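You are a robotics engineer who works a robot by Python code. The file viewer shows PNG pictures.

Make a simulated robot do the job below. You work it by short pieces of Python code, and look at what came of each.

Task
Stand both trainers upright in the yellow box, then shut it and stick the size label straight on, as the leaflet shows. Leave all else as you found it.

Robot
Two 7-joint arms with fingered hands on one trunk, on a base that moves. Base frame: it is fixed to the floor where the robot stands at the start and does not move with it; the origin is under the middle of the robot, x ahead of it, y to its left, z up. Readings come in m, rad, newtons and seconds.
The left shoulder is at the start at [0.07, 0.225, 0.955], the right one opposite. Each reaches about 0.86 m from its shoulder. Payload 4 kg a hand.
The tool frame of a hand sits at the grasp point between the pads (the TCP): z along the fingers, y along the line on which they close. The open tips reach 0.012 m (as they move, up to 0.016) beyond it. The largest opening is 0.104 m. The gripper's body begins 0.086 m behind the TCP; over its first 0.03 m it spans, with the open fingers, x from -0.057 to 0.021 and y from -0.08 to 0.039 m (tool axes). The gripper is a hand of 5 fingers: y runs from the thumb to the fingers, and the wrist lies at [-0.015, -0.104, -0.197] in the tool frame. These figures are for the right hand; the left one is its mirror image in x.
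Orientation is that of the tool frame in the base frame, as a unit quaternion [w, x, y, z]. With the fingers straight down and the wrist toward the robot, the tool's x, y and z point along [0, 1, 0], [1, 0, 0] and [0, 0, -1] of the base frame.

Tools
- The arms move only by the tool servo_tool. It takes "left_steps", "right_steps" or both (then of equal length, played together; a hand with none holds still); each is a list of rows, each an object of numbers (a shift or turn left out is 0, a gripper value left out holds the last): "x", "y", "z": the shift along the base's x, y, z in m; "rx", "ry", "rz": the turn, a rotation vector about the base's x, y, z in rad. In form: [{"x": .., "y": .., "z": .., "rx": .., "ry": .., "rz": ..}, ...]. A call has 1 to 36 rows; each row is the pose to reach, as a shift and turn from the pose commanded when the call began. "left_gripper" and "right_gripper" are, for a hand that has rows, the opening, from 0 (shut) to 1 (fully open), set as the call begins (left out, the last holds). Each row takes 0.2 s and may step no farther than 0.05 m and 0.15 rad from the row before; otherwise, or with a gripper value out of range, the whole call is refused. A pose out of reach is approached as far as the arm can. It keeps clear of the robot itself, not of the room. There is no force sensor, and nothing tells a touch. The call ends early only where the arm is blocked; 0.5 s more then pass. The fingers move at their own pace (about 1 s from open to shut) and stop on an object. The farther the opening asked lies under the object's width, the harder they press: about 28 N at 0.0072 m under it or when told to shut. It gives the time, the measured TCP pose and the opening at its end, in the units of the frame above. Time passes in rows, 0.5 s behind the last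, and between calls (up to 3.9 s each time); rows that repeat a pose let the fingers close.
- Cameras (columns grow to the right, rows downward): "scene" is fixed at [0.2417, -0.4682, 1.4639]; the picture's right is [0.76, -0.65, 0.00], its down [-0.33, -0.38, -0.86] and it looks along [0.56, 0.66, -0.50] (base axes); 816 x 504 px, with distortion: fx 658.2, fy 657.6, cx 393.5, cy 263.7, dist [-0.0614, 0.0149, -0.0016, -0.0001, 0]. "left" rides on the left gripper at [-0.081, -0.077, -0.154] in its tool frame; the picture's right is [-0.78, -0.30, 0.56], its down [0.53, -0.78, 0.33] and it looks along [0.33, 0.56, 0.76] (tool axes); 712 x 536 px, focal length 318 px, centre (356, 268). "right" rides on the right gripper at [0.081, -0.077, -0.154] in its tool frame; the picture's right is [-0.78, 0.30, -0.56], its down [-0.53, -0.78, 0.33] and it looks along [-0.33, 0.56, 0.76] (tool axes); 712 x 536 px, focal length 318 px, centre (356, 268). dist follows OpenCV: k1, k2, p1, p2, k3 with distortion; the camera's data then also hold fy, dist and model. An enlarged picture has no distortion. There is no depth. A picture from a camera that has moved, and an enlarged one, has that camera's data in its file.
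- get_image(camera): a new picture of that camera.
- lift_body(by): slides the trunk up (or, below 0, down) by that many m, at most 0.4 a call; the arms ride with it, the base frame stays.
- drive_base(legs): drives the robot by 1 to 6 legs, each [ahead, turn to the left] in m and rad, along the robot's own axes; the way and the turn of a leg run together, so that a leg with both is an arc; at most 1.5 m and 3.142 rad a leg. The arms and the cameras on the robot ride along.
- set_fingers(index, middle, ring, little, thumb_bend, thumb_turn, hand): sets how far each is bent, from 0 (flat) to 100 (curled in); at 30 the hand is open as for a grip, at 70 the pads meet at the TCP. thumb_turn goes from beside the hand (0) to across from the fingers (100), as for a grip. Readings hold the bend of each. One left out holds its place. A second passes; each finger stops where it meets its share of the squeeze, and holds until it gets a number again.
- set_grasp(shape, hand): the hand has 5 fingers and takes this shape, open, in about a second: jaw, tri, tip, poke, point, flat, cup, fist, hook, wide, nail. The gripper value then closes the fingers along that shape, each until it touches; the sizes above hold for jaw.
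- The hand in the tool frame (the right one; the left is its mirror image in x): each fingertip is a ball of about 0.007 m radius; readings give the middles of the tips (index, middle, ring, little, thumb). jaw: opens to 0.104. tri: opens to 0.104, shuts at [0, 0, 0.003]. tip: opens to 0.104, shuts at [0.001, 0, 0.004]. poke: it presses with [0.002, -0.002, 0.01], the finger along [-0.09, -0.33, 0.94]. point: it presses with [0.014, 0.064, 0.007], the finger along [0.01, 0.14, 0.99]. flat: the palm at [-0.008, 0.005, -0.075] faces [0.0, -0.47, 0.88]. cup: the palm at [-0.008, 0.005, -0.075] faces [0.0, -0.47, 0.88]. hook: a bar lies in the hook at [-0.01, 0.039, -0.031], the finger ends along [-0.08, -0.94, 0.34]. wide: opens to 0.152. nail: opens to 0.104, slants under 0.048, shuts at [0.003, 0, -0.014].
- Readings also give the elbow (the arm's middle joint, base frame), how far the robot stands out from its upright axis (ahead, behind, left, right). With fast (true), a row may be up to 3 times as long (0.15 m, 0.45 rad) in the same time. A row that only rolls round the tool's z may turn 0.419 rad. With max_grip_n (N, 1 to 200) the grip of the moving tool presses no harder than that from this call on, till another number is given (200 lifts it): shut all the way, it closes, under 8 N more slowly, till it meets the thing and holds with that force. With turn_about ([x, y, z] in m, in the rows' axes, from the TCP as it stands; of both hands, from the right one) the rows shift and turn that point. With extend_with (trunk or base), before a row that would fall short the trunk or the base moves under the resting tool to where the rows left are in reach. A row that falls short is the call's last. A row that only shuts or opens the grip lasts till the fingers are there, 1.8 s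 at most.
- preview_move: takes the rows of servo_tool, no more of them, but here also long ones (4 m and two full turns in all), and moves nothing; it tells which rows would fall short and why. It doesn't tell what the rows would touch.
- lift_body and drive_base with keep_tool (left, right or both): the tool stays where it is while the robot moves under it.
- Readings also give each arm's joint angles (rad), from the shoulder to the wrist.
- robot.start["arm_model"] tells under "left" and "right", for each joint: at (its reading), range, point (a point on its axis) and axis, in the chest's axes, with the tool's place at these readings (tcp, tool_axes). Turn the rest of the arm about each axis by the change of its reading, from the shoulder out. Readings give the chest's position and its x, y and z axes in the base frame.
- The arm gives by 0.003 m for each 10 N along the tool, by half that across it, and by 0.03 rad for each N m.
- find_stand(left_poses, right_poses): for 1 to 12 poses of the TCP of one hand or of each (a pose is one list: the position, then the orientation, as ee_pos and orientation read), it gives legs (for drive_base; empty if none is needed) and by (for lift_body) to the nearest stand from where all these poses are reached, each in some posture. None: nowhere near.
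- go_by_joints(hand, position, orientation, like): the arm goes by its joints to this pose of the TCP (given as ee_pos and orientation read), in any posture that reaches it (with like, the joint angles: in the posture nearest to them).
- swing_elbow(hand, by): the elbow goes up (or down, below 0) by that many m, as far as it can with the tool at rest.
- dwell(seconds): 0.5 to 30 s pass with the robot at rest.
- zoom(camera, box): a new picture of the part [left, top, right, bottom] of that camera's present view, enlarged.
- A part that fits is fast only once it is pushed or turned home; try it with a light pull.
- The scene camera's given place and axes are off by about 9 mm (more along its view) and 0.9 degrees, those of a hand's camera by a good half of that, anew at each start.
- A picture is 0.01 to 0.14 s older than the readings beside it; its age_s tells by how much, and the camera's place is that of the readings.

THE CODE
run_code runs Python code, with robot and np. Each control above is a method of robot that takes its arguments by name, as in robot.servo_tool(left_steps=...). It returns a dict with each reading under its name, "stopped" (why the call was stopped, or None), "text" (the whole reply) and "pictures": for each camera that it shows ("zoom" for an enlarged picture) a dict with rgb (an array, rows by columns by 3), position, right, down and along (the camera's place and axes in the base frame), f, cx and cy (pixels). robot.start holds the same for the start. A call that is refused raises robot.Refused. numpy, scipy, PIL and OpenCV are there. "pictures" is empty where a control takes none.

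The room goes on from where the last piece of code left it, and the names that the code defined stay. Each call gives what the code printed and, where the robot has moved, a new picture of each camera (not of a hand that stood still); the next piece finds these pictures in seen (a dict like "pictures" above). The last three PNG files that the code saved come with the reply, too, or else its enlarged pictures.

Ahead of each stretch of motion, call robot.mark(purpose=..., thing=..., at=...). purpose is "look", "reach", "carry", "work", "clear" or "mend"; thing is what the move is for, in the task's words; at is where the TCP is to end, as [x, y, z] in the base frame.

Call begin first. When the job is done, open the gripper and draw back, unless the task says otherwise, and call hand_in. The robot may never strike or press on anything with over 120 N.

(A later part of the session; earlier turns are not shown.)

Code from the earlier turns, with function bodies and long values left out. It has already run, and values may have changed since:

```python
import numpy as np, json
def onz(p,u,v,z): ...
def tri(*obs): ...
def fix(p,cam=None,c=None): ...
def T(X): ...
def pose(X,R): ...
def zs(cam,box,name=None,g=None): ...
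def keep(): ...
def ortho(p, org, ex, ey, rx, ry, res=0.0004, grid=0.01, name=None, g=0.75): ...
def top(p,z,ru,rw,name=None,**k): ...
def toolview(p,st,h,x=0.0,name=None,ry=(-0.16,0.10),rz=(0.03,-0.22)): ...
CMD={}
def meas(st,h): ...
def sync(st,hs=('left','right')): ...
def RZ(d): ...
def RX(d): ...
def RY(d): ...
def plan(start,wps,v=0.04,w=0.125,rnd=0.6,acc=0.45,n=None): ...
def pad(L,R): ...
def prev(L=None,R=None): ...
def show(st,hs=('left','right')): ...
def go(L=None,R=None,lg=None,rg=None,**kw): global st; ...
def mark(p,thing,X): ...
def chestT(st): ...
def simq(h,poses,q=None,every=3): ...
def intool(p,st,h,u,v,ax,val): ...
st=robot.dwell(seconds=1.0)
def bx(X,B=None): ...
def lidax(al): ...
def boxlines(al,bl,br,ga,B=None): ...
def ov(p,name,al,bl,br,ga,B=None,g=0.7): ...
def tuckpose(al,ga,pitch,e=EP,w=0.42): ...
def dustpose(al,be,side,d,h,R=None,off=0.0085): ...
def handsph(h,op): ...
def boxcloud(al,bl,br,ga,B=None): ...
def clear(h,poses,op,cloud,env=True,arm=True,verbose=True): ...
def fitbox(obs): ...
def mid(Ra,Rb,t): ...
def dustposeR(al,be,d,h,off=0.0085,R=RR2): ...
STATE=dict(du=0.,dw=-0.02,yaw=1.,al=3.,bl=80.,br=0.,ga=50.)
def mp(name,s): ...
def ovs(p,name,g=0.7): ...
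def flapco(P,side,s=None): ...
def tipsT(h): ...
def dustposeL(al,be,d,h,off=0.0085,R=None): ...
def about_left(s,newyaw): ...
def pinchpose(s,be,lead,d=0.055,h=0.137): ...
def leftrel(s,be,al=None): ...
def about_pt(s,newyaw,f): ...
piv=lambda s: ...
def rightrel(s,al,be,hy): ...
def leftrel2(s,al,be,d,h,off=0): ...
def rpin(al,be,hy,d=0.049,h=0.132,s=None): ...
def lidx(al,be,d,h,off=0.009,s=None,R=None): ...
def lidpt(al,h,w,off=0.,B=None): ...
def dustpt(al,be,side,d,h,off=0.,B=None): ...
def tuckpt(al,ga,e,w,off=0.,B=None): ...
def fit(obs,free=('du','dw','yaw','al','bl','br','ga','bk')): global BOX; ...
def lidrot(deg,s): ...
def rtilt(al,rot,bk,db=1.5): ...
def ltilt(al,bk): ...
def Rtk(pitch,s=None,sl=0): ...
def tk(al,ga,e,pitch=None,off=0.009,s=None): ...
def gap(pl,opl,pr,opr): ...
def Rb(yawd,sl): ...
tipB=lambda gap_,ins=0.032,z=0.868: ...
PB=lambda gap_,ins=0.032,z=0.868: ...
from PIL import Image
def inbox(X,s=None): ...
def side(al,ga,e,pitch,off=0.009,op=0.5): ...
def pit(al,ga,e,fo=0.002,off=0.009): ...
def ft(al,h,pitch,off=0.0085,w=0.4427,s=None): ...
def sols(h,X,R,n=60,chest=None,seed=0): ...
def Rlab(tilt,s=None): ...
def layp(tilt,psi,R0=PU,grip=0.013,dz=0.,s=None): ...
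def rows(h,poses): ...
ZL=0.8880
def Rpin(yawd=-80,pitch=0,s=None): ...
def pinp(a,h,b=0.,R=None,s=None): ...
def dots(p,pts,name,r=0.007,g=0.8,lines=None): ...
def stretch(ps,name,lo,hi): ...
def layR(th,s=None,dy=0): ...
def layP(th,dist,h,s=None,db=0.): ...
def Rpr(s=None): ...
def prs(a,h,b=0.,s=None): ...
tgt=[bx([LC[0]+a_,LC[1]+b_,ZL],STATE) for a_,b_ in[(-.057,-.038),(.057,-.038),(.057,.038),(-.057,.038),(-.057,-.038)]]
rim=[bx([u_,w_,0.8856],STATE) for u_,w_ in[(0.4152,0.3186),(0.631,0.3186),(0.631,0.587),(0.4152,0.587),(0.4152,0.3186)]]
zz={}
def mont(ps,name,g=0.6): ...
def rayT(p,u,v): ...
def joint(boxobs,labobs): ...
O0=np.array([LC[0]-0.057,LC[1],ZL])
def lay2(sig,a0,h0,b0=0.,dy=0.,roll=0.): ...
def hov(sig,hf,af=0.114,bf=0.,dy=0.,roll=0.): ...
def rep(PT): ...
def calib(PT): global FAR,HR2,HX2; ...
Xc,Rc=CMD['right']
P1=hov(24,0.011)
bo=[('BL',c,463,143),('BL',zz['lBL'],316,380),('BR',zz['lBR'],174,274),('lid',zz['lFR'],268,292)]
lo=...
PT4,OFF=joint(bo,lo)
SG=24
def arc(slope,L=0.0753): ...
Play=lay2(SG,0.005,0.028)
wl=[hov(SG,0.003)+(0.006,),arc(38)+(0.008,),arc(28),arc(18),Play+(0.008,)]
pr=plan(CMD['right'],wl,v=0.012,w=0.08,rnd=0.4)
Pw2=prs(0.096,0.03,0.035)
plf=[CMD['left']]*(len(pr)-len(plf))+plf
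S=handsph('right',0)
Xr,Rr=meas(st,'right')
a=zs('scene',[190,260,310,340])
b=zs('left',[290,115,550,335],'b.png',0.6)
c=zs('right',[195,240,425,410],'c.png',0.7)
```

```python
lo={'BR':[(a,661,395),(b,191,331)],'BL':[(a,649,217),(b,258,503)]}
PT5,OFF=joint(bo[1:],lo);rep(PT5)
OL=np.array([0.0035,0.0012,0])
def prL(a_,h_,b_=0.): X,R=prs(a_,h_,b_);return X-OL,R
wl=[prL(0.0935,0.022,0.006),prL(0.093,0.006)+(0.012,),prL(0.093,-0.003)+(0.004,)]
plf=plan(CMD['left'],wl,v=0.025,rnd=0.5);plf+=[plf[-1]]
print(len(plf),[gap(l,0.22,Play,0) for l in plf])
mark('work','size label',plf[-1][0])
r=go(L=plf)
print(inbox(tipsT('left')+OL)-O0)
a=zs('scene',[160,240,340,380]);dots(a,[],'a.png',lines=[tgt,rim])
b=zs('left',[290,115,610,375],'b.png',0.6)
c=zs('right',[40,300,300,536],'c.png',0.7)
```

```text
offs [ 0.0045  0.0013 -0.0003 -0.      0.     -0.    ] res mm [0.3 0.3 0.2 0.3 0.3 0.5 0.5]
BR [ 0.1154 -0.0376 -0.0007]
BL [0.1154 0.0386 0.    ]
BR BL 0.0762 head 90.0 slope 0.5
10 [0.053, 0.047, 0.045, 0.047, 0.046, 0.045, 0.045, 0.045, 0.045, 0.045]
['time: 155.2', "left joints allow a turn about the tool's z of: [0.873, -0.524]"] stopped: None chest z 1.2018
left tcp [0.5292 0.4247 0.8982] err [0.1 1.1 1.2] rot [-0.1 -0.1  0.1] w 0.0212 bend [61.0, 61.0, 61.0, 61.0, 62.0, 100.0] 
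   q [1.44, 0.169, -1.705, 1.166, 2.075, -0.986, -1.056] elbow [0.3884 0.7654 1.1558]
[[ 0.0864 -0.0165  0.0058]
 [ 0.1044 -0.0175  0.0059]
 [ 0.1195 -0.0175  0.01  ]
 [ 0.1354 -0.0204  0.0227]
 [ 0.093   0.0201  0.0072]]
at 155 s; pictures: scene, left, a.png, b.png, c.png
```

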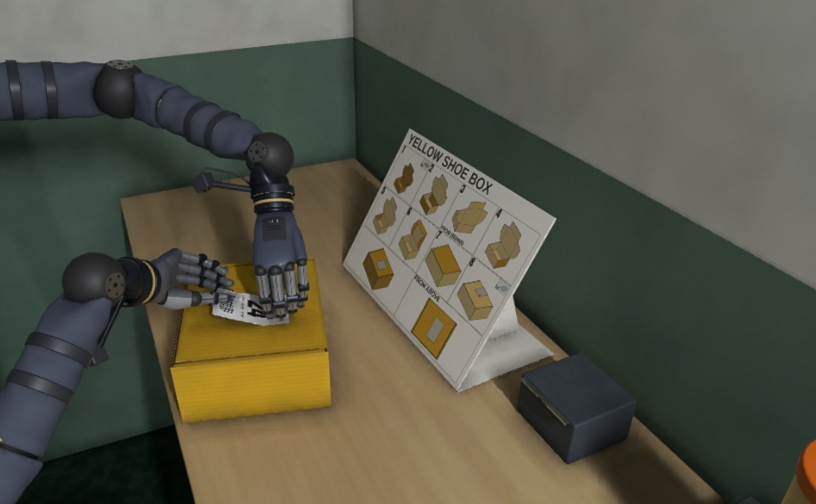

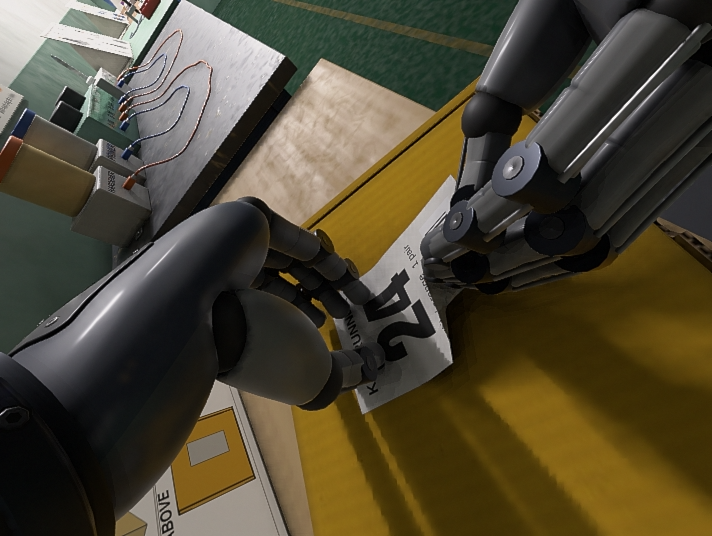

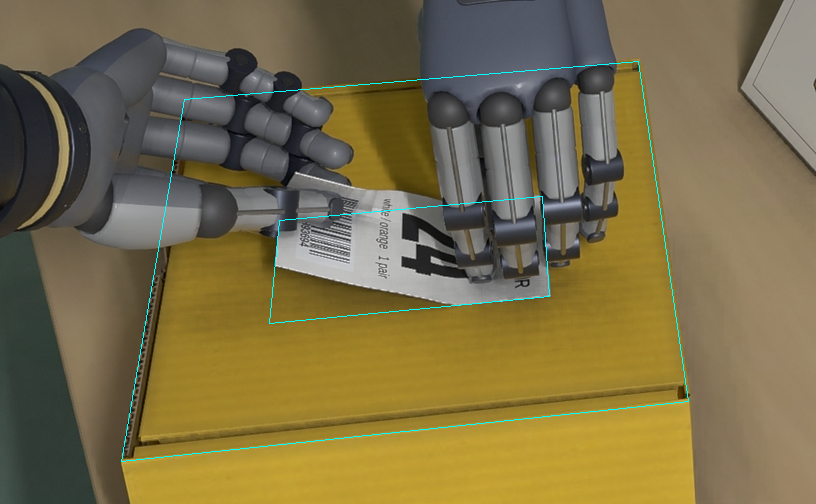

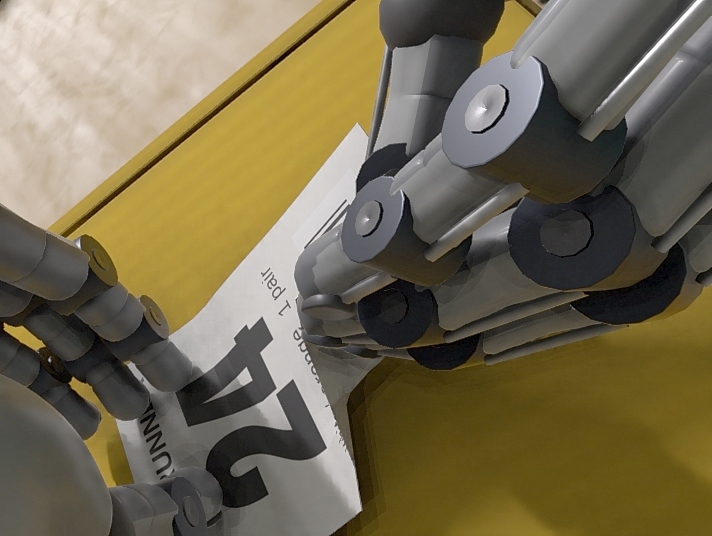

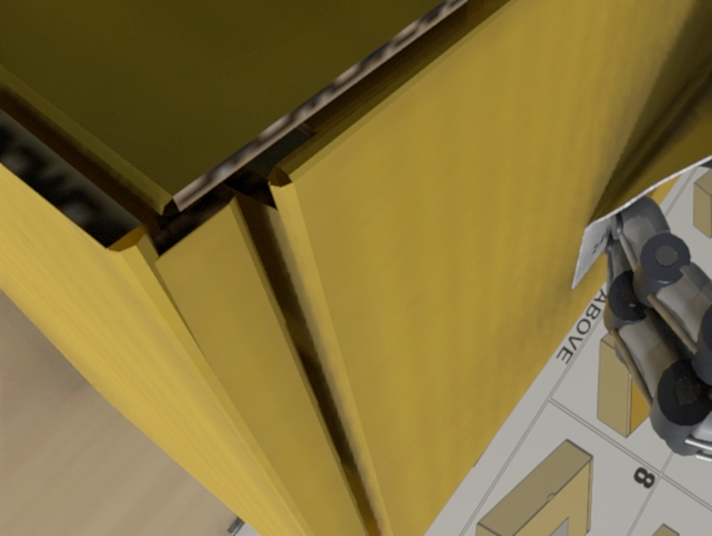

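```python
for op in(0,0.12,0.18):
    S=handsph('right',op);print(op,round(float(((Play[0]+S[:58,:3]@Play[1].T)[:,2]-S[:58,3]).min()-ZL),4))
cref=c
Pp=prL(0.093,-0.0055)
Pr2=(Play[0]+[0,0,0.002],Play[1])
mark('clear','size label',Pr2[0])
r=go(L=[Pp]*3,R=[Pr2]*3,rg=0.16,max_grip_n=200)
print(inbox(tipsT('left')+OL)-O0)
Xr,Rr=meas(st,'right');print((tipsT('right')-Xr)@Rr,inbox(tipsT('right'))-O0)
a=zs('scene',[160,240,340,380]);dots(a,[],'a.png',lines=[tgt,rim])
b=zs('left',[290,115,610,375],'b.png',0.6)
c=zs('right',[120,240,440,480],'c.png',0.7)
```

```text
0 0.0093
0.12 0.0079
0.18 0.0072
['time: 156.3', "left joints allow a turn about the tool's z of: [0.873, -0.524]", "right joints allow a turn about the tool's z of: [1.222, -3.142]"] stopped: None chest z 1.2017
left tcp [0.5286 0.4226 0.8954] err [-0.4 -1.   0.9] rot [-0.1 -0.   0.1] w 0.0231 bend [61.0, 61.0, 61.0, 61.0, 61.0, 100.0] 
   q [1.435, 0.169, -1.705, 1.162, 2.073, -0.984, -1.059] elbow [0.3884 0.7651 1.1547]
right tcp [0.461  0.4459 0.9135] err [-0.  -0.9 -1.5] rot [ 0.  -0.  -0.2] w 0.0223 bend [63.0, 62.0, 65.0, 66.0, 62.0, 100.0] 
   q [0.063, 0.374, -0.565, 2.32, -2.862, 1.087, 1.822] elbow [0.1069 0.1651 0.8922]
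[[ 0.0864 -0.0187  0.003 ]
 [ 0.1038 -0.0203  0.0033]
 [ 0.1195 -0.0197  0.0071]
 [ 0.1355 -0.0226  0.0199]
 [ 0.0919  0.0189  0.0048]]
[[ 0.0061  0.0167  0.0033]
 [-0.0136  0.0175  0.003 ]
 [-0.027   0.015   0.0002]
 [-0.042   0.0148 -0.0125]
 [-0.0005 -0.0193  0.003 ]] [[ 0.0137  0.0159  0.0151]
 [ 0.0208  0.0231  0.032 ]
 [ 0.0243  0.0247  0.0454]
 [ 0.0192  0.0272  0.0642]
 [ 0.0271 -0.0153  0.0287]]
at 157 s; pictures: scene, right, a.png, b.png, c.png
```

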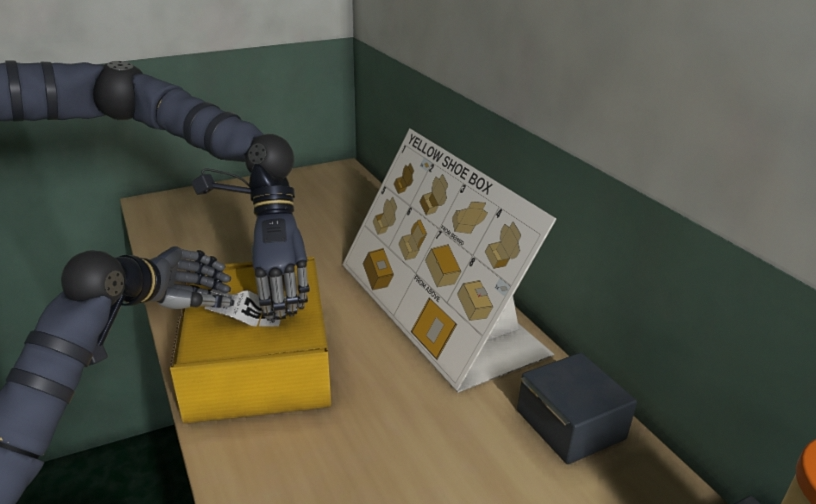

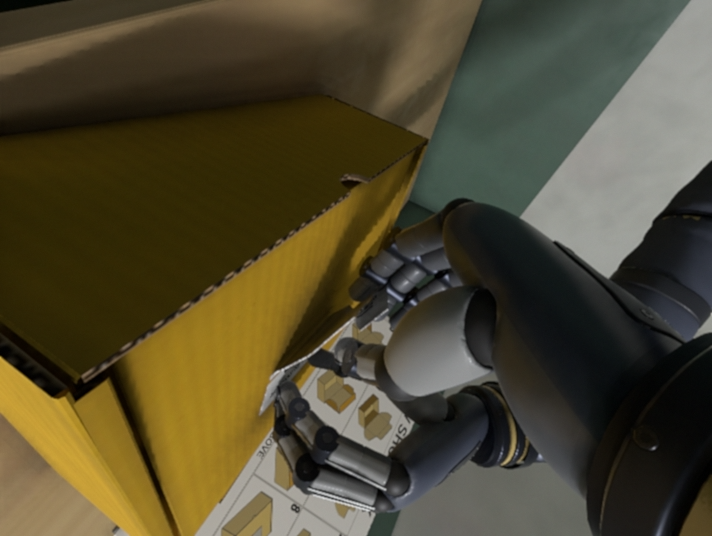

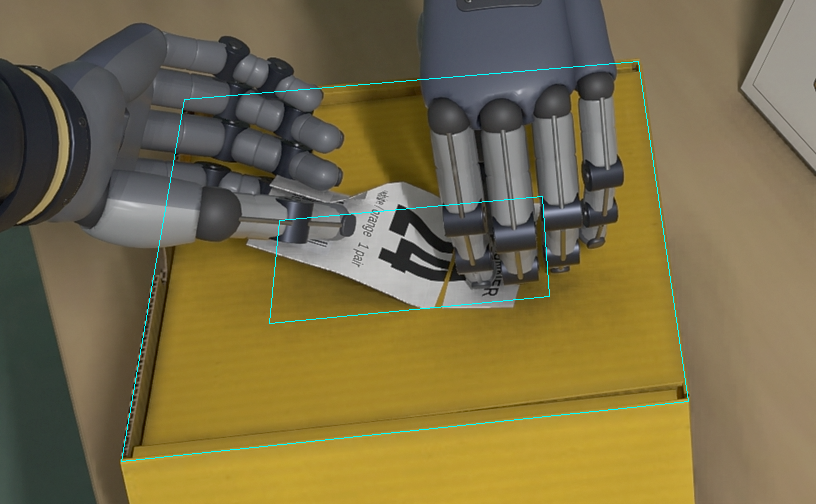

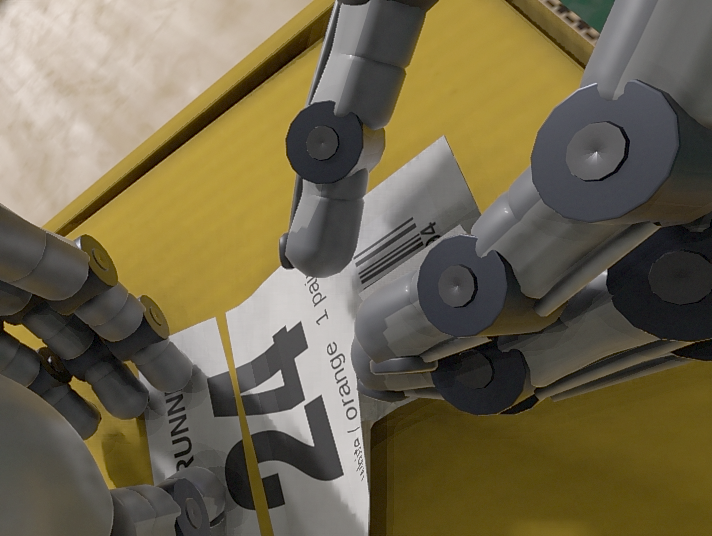

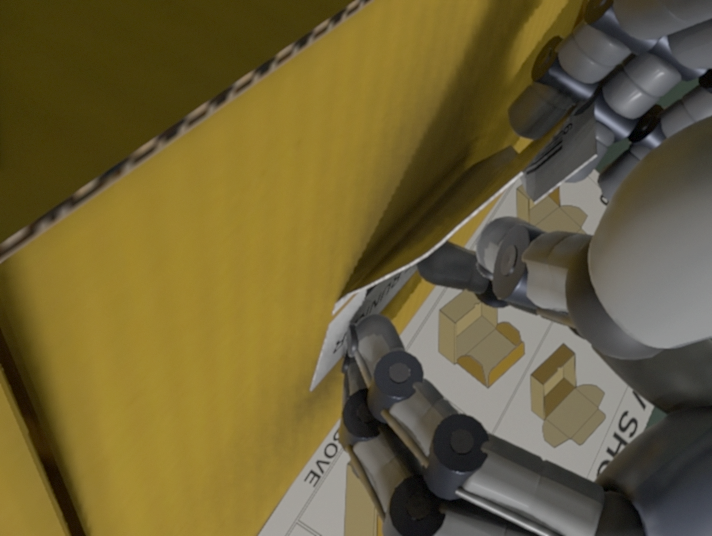

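```python
def avg(cam,box,name,g,n=4):
    ps=[zs(cam,box) for i in range(n)];p=dict(ps[0]);p['rgb']=np.mean([q['rgb'] for q in ps],0).astype(np.uint8)
    Image.fromarray(np.clip((p['rgb']/255.)**g*255,0,255).astype(np.uint8)).save(name);return p
a1=avg('scene',[185,265,285,335],'a.png',0.8)
c1=avg('right',[315,255,415,350],'c.png',0.55)
b1=avg('left',[420,165,540,325],'b.png',0.5)
```

```text
at 157 s; pictures: a.png, c.png, b.png
```

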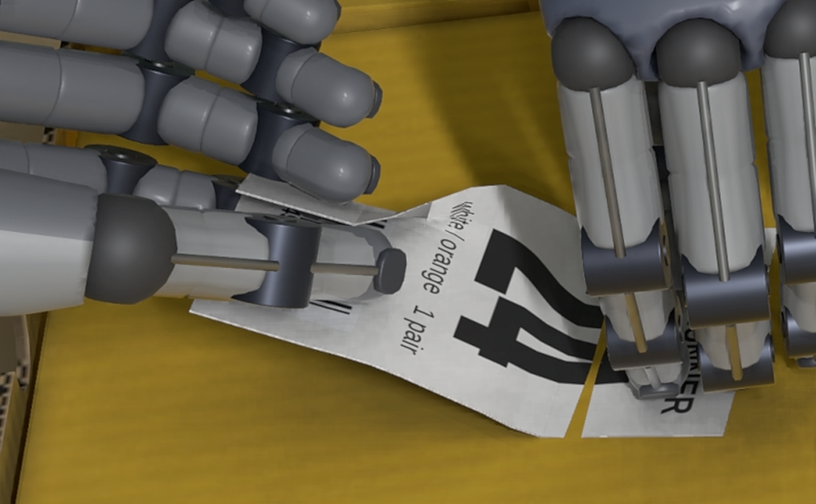

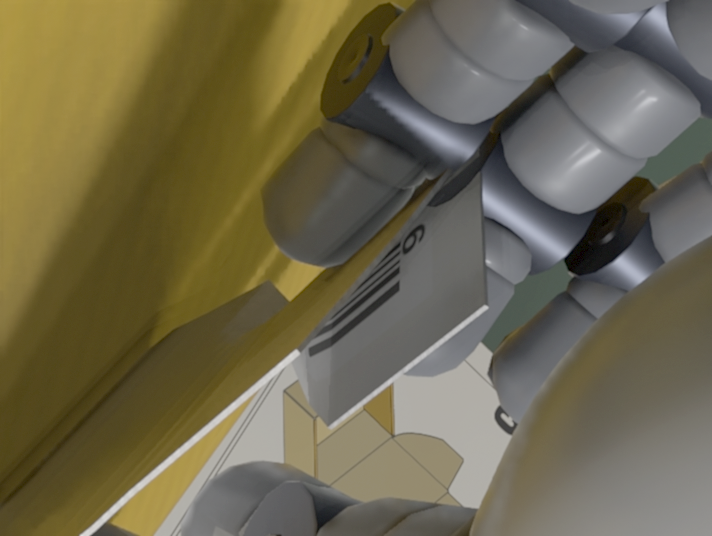

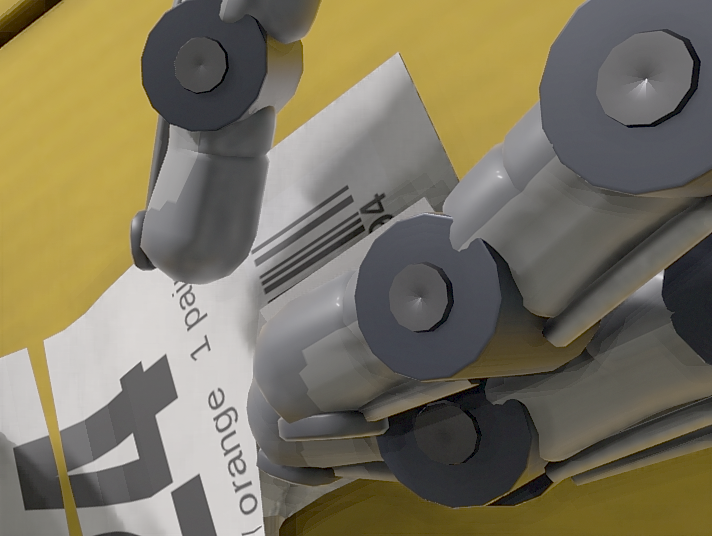

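```python
b2=avg('left',[310,230,490,450],'b.png',0.55)
c2=avg('right',[40,330,300,500],'c.png',0.6)
a2=avg('scene',[160,300,310,385],'a.png',0.8)
```

```text
at 157 s; pictures: b.png, c.png, a.png
```

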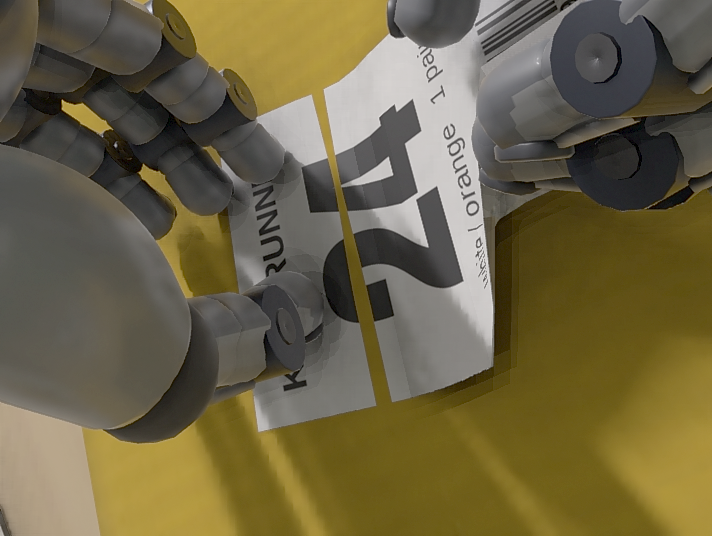

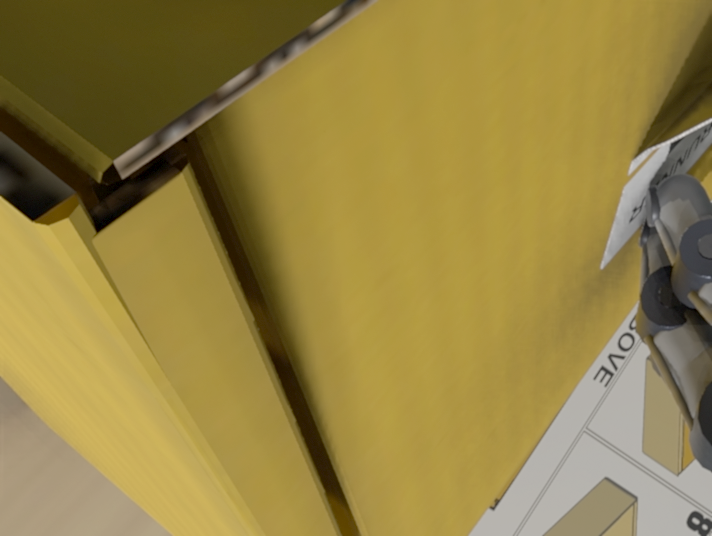

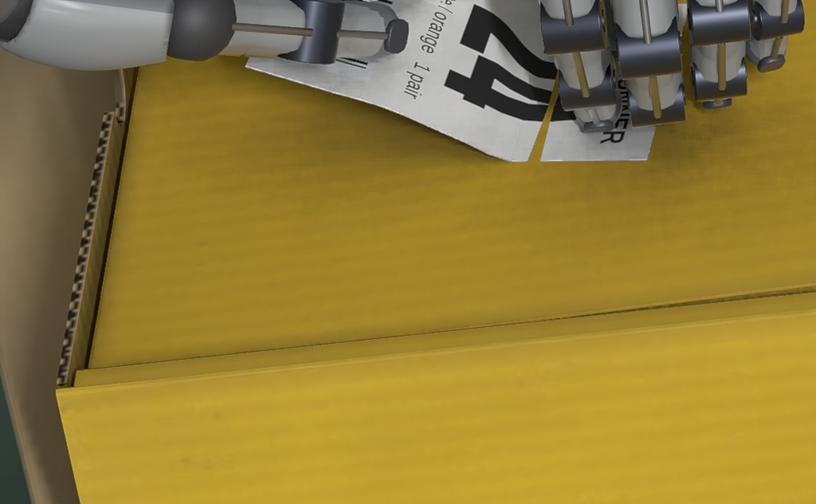

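```python
X,e=tri((fix(a2),648,160),(fix(c2),602,268));print('BR',inbox(T(X))-O0,e)
for z_ in(0.0,-0.002,-0.004):
    BRp=inbox(T(onz(fix(a2),648,160,ZL+z_)))-O0;H2=inbox(T(onz(fix(a2),541,161,ZL+z_)))-O0
    def onl(p,u,v,z,off):
        o,d=rayT(p,u,v);o=o+off;return inbox(o+d*(z-o[2])/d[2])-O0
    BLp=onl(b2,259,432,ZL+z_,np.array([0.0044,0.0014,-0.0004]));H2L=onl(b2,376,406,ZL+z_,np.array([0.0044,0.0014,-0.0004]));H2R=onl(b2,312,95,ZL+z_,np.array([0.0044,0.0014,-0.0004]))
    print(z_,BRp,H2,BLp,H2L,H2R,np.degrees(np.arctan2(*(BLp-BRp)[[1,0]])).round(1),np.linalg.norm(BLp-BRp).round(4))
# lid front edge height from the scene view: intersect with plane u=0.4211
for uv in[(90,360),(136,75)]:
    o,d=rayT(a2,*uv);o=inbox(o);d=d@RZ(STATE['yaw']);t=(0.4205-o[0])/d[0];print('lid edge',o+t*d)
o,d=rayT(c2,205,125);o=inbox(o+np.array([0.001,-0.0006,0.001]));d=d@RZ(STATE['yaw']);t=(0.3315-o[1])/d[1];print(o+t*d)
```

```text
BR [ 0.0989 -0.0378 -0.004 ] [0.0002, 0.0002]
0.0 [ 0.099  -0.0429 -0.    ] [ 0.07   -0.0385 -0.    ] [ 0.1122  0.0365 -0.    ] [ 0.0833  0.0422 -0.    ] [ 0.0689 -0.0296 -0.    ] 80.6 0.0805
-0.002 [ 0.0989 -0.0401 -0.002 ] [ 0.0698 -0.0357 -0.002 ] [ 0.1134  0.036  -0.002 ] [ 0.0842  0.0419 -0.002 ] [ 0.0696 -0.031  -0.002 ] 79.2 0.0775
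-0.004 [ 0.0988 -0.0374 -0.004 ] [ 0.0696 -0.0329 -0.004 ] [ 0.1147  0.0356 -0.004 ] [ 0.0851  0.0415 -0.004 ] [ 0.0703 -0.0323 -0.004 ] 77.7 0.0746
lid edge [0.4205 0.3371 0.8803]
lid edge [0.4205 0.4651 0.8814]
[0.4282 0.3315 0.8781]
at 157 s; pictures: none, as the robot has not moved
```

```python
Pu=prL(0.093,0.010)
plf=plan(CMD['left'],[Pu],v=0.008)
mark('mend','size label',Pu[0])
r=go(L=plf)
a=zs('scene',[170,255,320,385]);dots(a,[],'a.png',lines=[tgt,rim])
b=avg('left',[310,170,550,440],'b.png',0.55)
c=avg('right',[220,240,440,440],'c.png',0.6)
```

```text
['time: 158.0', "left joints allow a turn about the tool's z of: [0.873, -0.524]"] stopped: None chest z 1.2017
left tcp [0.5298 0.4232 0.9114] err [ 0.7 -0.4  1.4] rot [-0.1 -0.1  0.1] w 0.023 bend [61.0, 61.0, 61.0, 61.0, 61.0, 100.0] 
   q [1.456, 0.176, -1.691, 1.18, 2.073, -1.0, -1.04] elbow [0.3896 0.7642 1.1602]
at 158 s; pictures: scene, right, left, a.png, b.png, c.png
```

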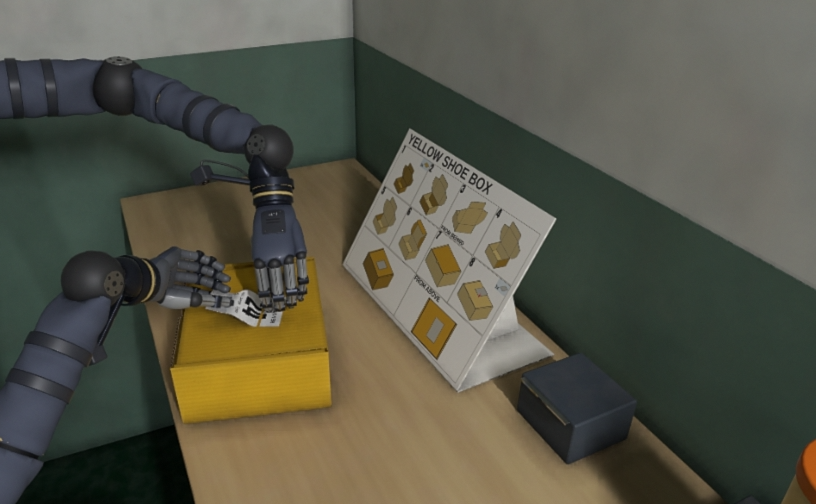

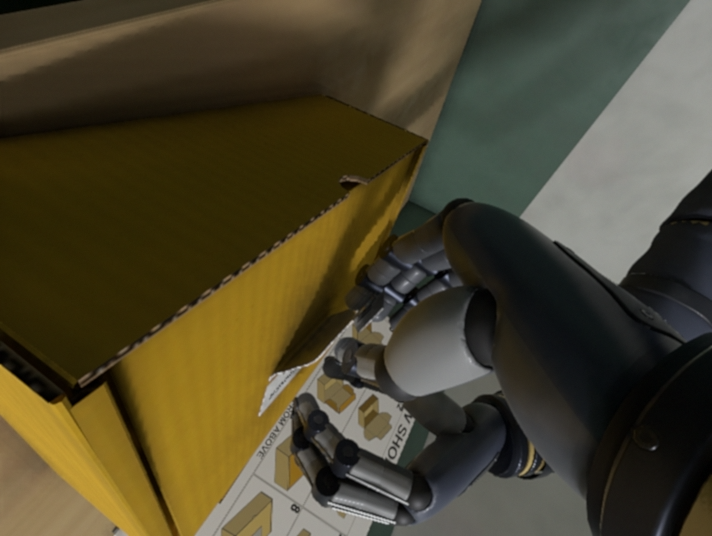

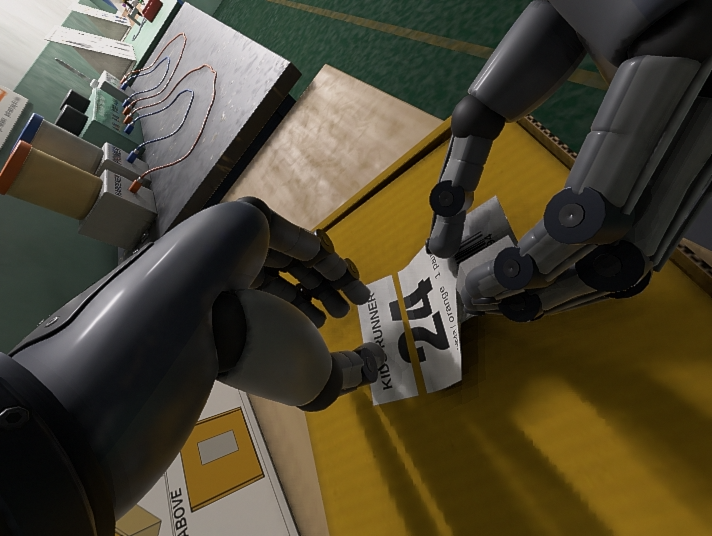

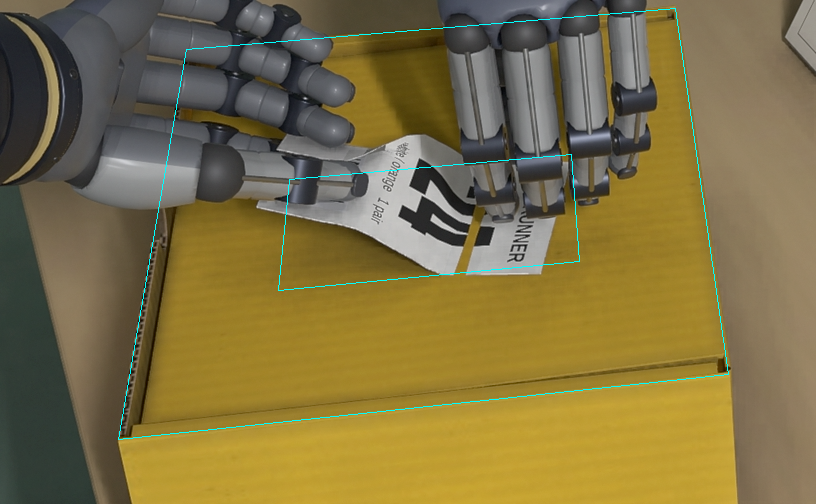

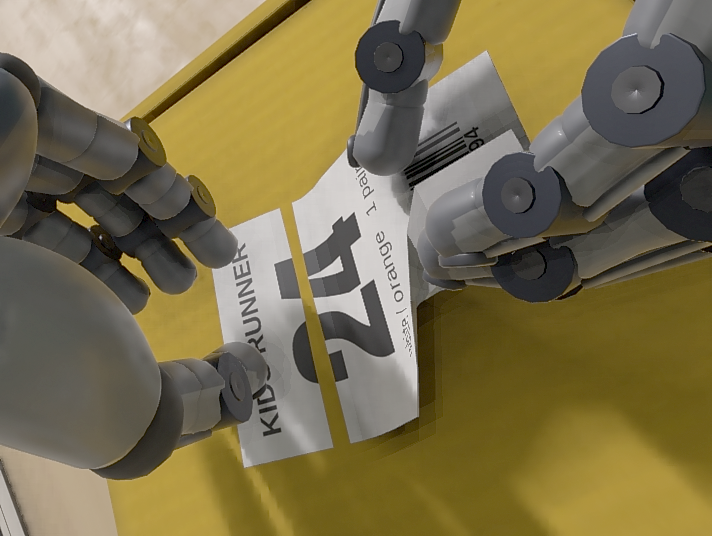

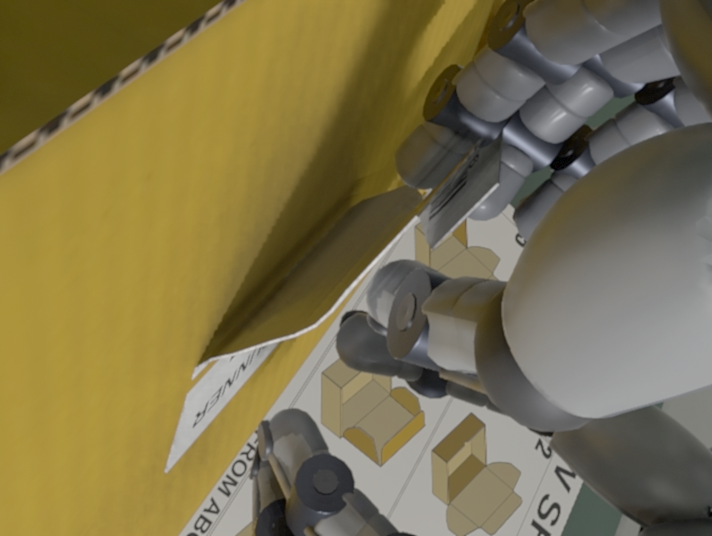

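```python
Xr,Rr=meas(st,'right');print((tipsT('right')-Xr)@Rr,st['right_bend'])
a=avg('scene',[195,275,295,340],'a.png',0.8)
c1=avg('right',[305,262,405,362],'c.png',0.55)
b1=avg('left',[400,180,540,320],'b.png',0.5)
print(st['text'])
```

```text
[[ 0.006   0.0139  0.0039]
 [-0.0107  0.016   0.0036]
 [-0.0272  0.0162  0.0001]
 [-0.0414  0.0179 -0.0119]
 [-0.0005 -0.017   0.0029]] [65.0, 63.0, 64.0, 64.0, 64.0, 100.0]
time: 158.0
left_ee_pos: [0.6227, 0.2684, 0.9114]
left_orientation: [0.001, 0.965, -0.261, 0.001]
left_gripper_width: 0.023
left_shape: jaw
left_bend: [61.0, 61.0, 61.0, 61.0, 61.0, 100.0]
left_fingertips: [[-0.0065, 0.0176, 0.0044], [0.0109, 0.0192, 0.0041], [0.0266, 0.0186, 0.0003], [0.0426, 0.0216, -0.0124], [0.0003, -0.0202, 0.0032]]
left_joint angles: [1.456, 0.176, -1.691, 1.18, 2.073, -1.0, -1.04]
left_elbow: [0.5774, 0.6343, 1.1602]
right_ee_pos: [0.5614, 0.3106, 0.9151]
right_orientation: [0.497, 0.032, 0.855, -0.146]
right_gripper_width: 0.0158
right_shape: jaw
right_bend: [65.0, 63.0, 64.0, 64.0, 64.0, 100.0]
right_fingertips: [[0.006, 0.0139, 0.0039], [-0.0107, 0.016, 0.0036], [-0.0272, 0.0162, 0.0001], [-0.0414, 0.0179, -0.0119], [-0.0005, -0.017, 0.0029]]
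right_joint angles: [0.059, 0.375, -0.565, 2.323, -2.862, 1.087, 1.822]
right_elbow: [0.1459, 0.1277, 0.8929]
left joints allow a turn about the tool's z of: [0.873, -0.524]
trunk travel left (down, up): [-0.698, 0.242]
robot x, y, heading: [0.128, 0.484, -0.256]
stands out: [0.631, 0.27, 0.334, 0.409]
chest position: [0.1283, 0.4824, 1.2017]
chest axes: [[0.9676, -0.2523, 0.0001], [0.2523, 0.9676, -0.0001], [-0.0001, 0.0001, 1.0]]
at 158 s; pictures: a.png, c.png, b.png
```

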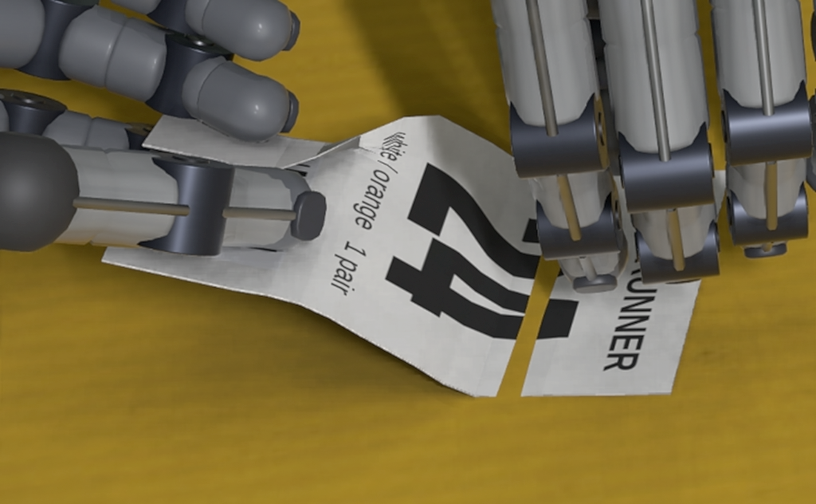

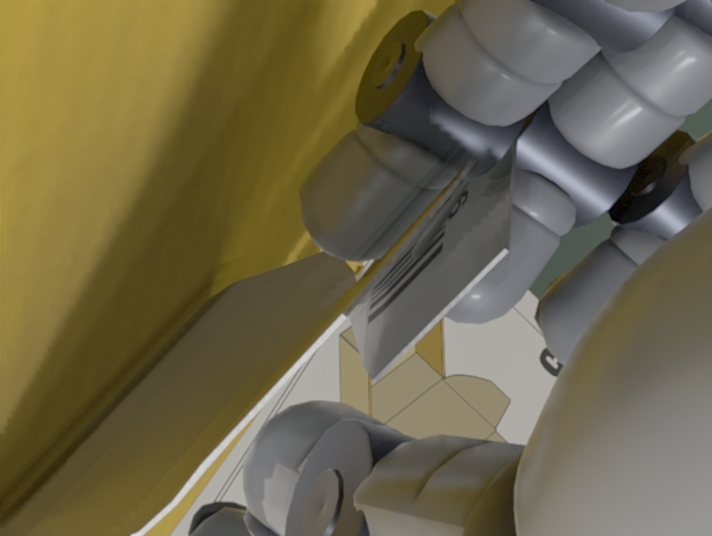

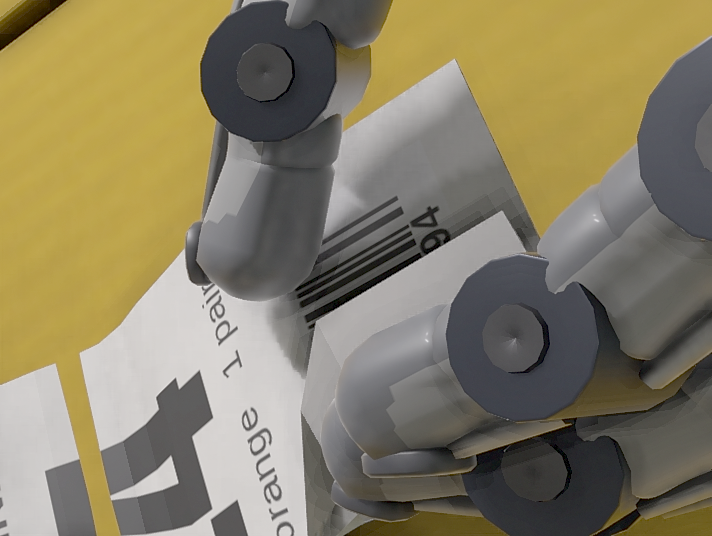

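```python
Ph=prL(0.098,-0.008,0.078)
plf=plan(CMD['left'],[prL(0.096,0.014,0.035),prL(0.098,0.006,0.076)+(0.012,),Ph+(0.005,)],v=0.025,rnd=0.4);plf+=[plf[-1]]
print(len(plf),[gap(l,0.22,CMD['right'],0.16) for l in plf])
mark('mend','size label (hold the lid beside it)',Ph[0])
r=go(L=plf)
print(inbox(tipsT('left')+OL)-O0)
a=zs('scene',[160,245,320,385]);dots(a,[],'a.png',lines=[tgt,rim])
b=avg('left',[290,115,550,335],'b.png',0.55,2)
c=avg('right',[40,300,300,500],'c.png',0.6,2)
```

```text
11 [0.044, 0.044, 0.048, 0.047, 0.046, 0.047, 0.047, 0.047, 0.048, 0.048, 0.048]
['time: 160.6', "left joints allow a turn about the tool's z of: [1.047, -0.698]"] stopped: None chest z 1.2035
left tcp [0.5545 0.4981 0.8957] err [0.4 0.5 3.7] rot [-0.1 -0.1  0.1] w 0.023 bend [61.0, 61.0, 61.0, 61.0, 61.0, 100.0] 
   q [1.408, 0.309, -1.656, 1.154, 2.091, -1.073, -1.197] elbow [0.378  0.8098 1.1517]
[[0.0918 0.0609 0.0033]
 [0.1092 0.0594 0.0037]
 [0.1249 0.06   0.0075]
 [0.1409 0.057  0.0202]
 [0.0983 0.097  0.0048]]
at 161 s; pictures: scene, left, a.png, b.png, c.png
```

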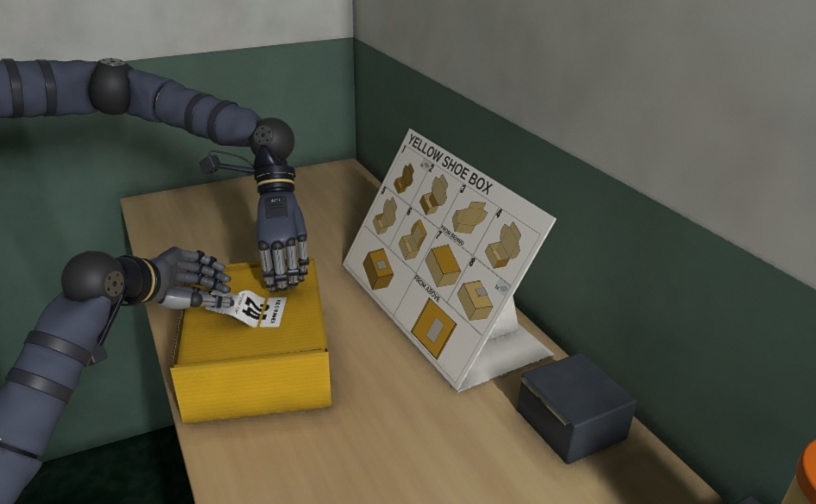

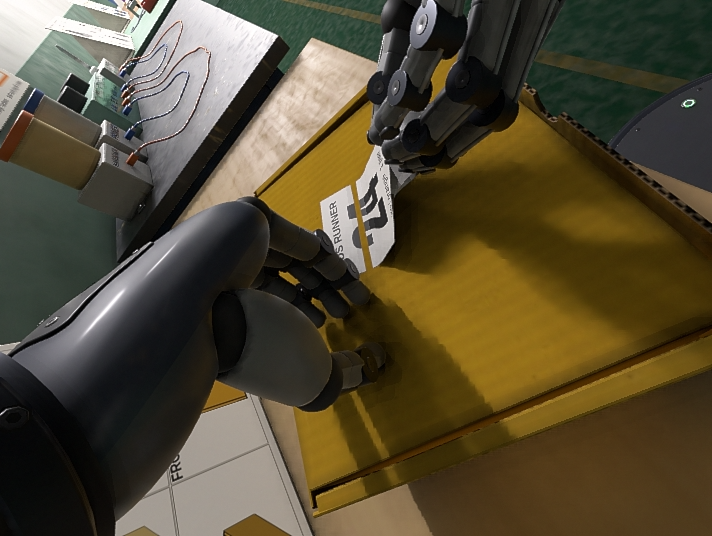

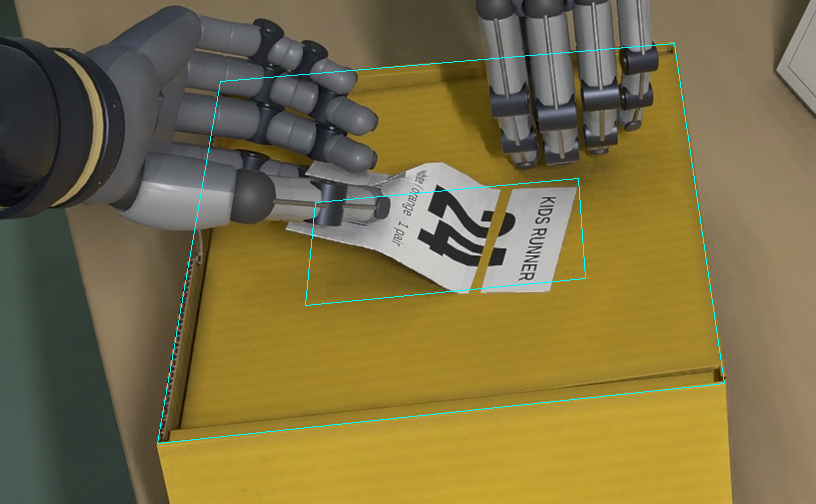

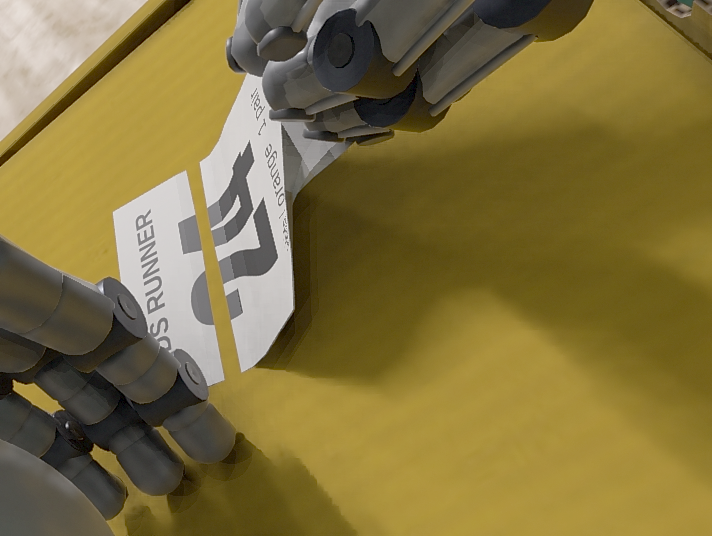

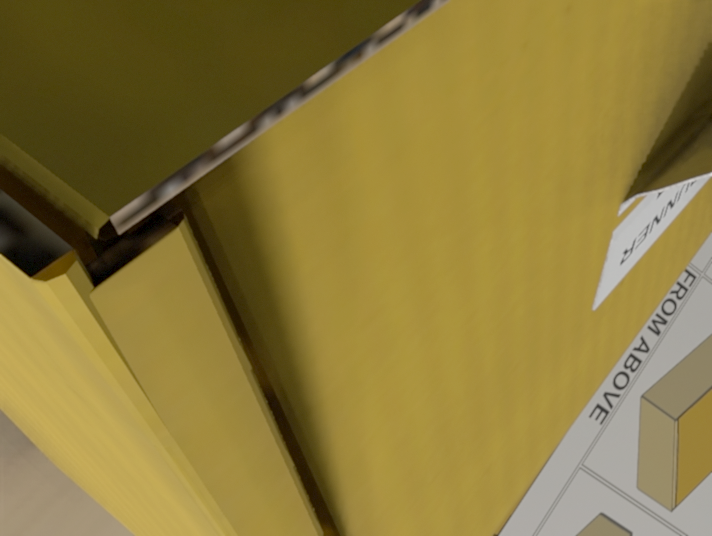

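```python
mark('mend','size label',CMD['right'][0])
r=go(R=[CMD['right']]*6,rg=0.0,max_grip_n=25)
print(st['right_fingertips'])
a=zs('scene',[160,245,320,385]);dots(a,[],'a.png',lines=[tgt,rim])
b=avg('left',[290,115,550,335],'b.png',0.55,2)
c1=avg('right',[235,262,405,432],'c.png',0.55,2)
```

```text
['time: 162.5', "right joints allow a turn about the tool's z of: [1.222, -3.142]"] stopped: None chest z 1.2034
right tcp [0.4597 0.4475 0.9149] err [-1.3  0.6 -0.1] rot [ 0.   0.1 -0.2] w 0.0001 bend [72.0, 66.0, 71.0, 71.0, 77.0, 100.0] 
   q [0.058, 0.375, -0.565, 2.318, -2.864, 1.08, 1.82] elbow [0.1057 0.162  0.8934]
[[0.003, 0.0002, 0.0014], [-0.0139, 0.0113, 0.0056], [-0.0272, 0.0009, 0.0], [-0.0423, 0.0022, -0.0121], [-0.0073, 0.0036, -0.002]]
at 163 s; pictures: scene, right, a.png, b.png, c.png
```

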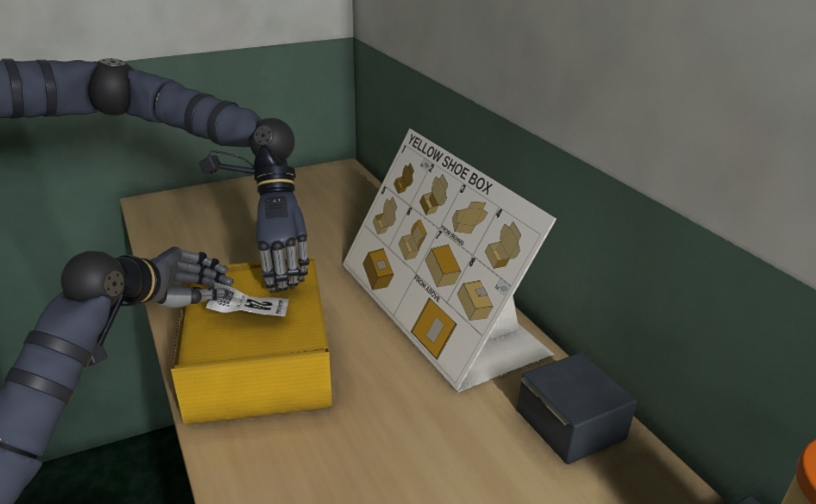

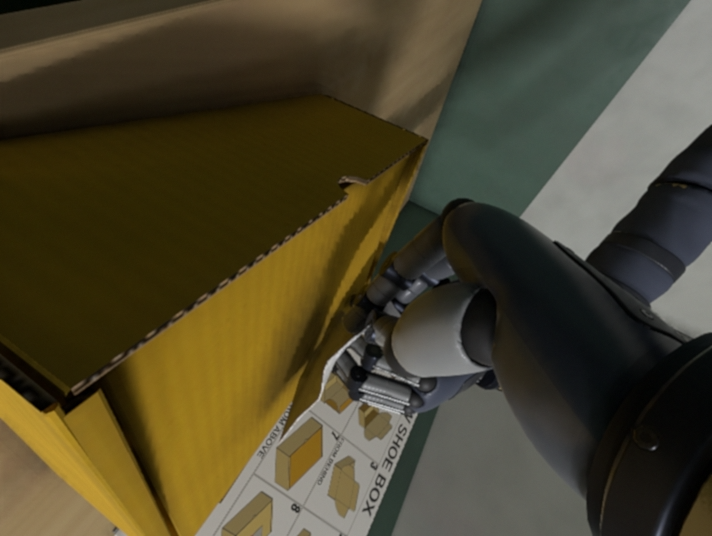

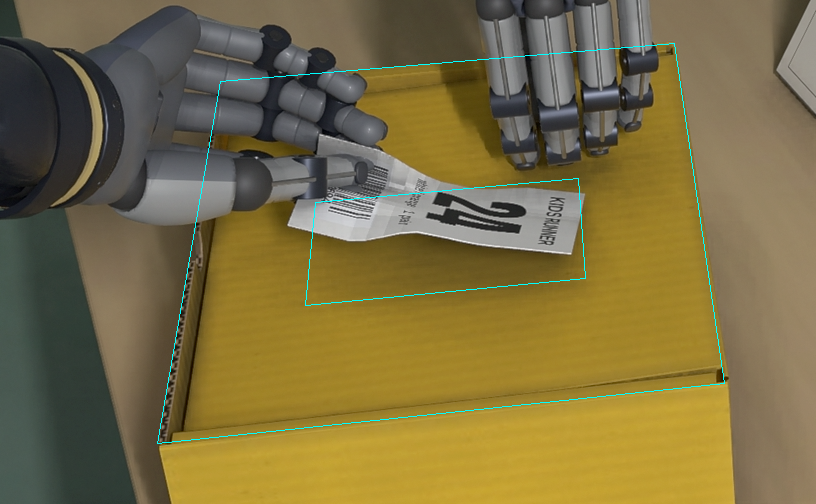

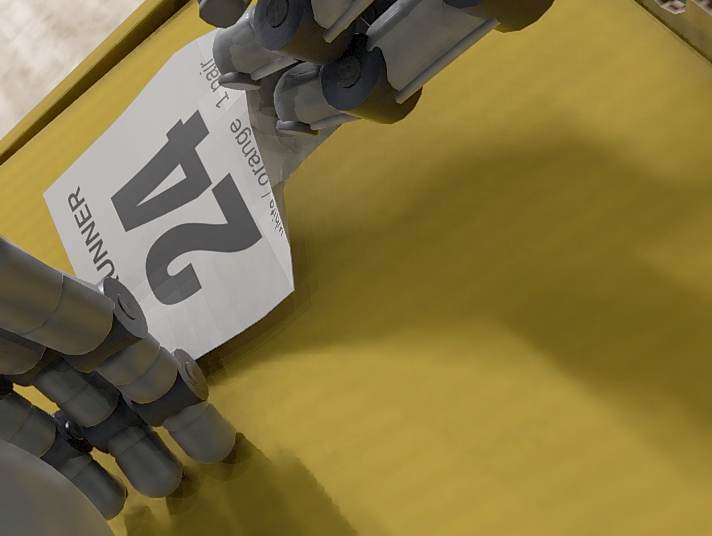

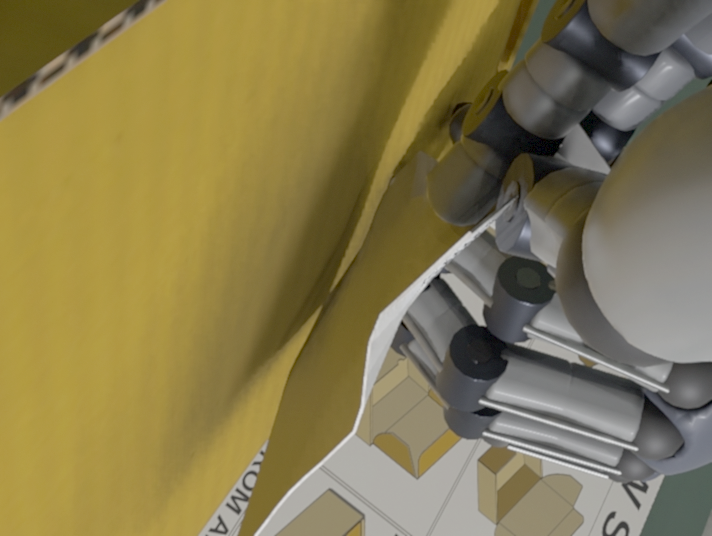

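```python
a=avg('scene',[195,270,300,335],'a.png',0.9)
b=avg('left',[295,95,475,275],'b.png',0.6)
c=avg('right',[235,290,405,450],'c.png',0.6)
```

```text
at 163 s; pictures: a.png, b.png, c.png
```

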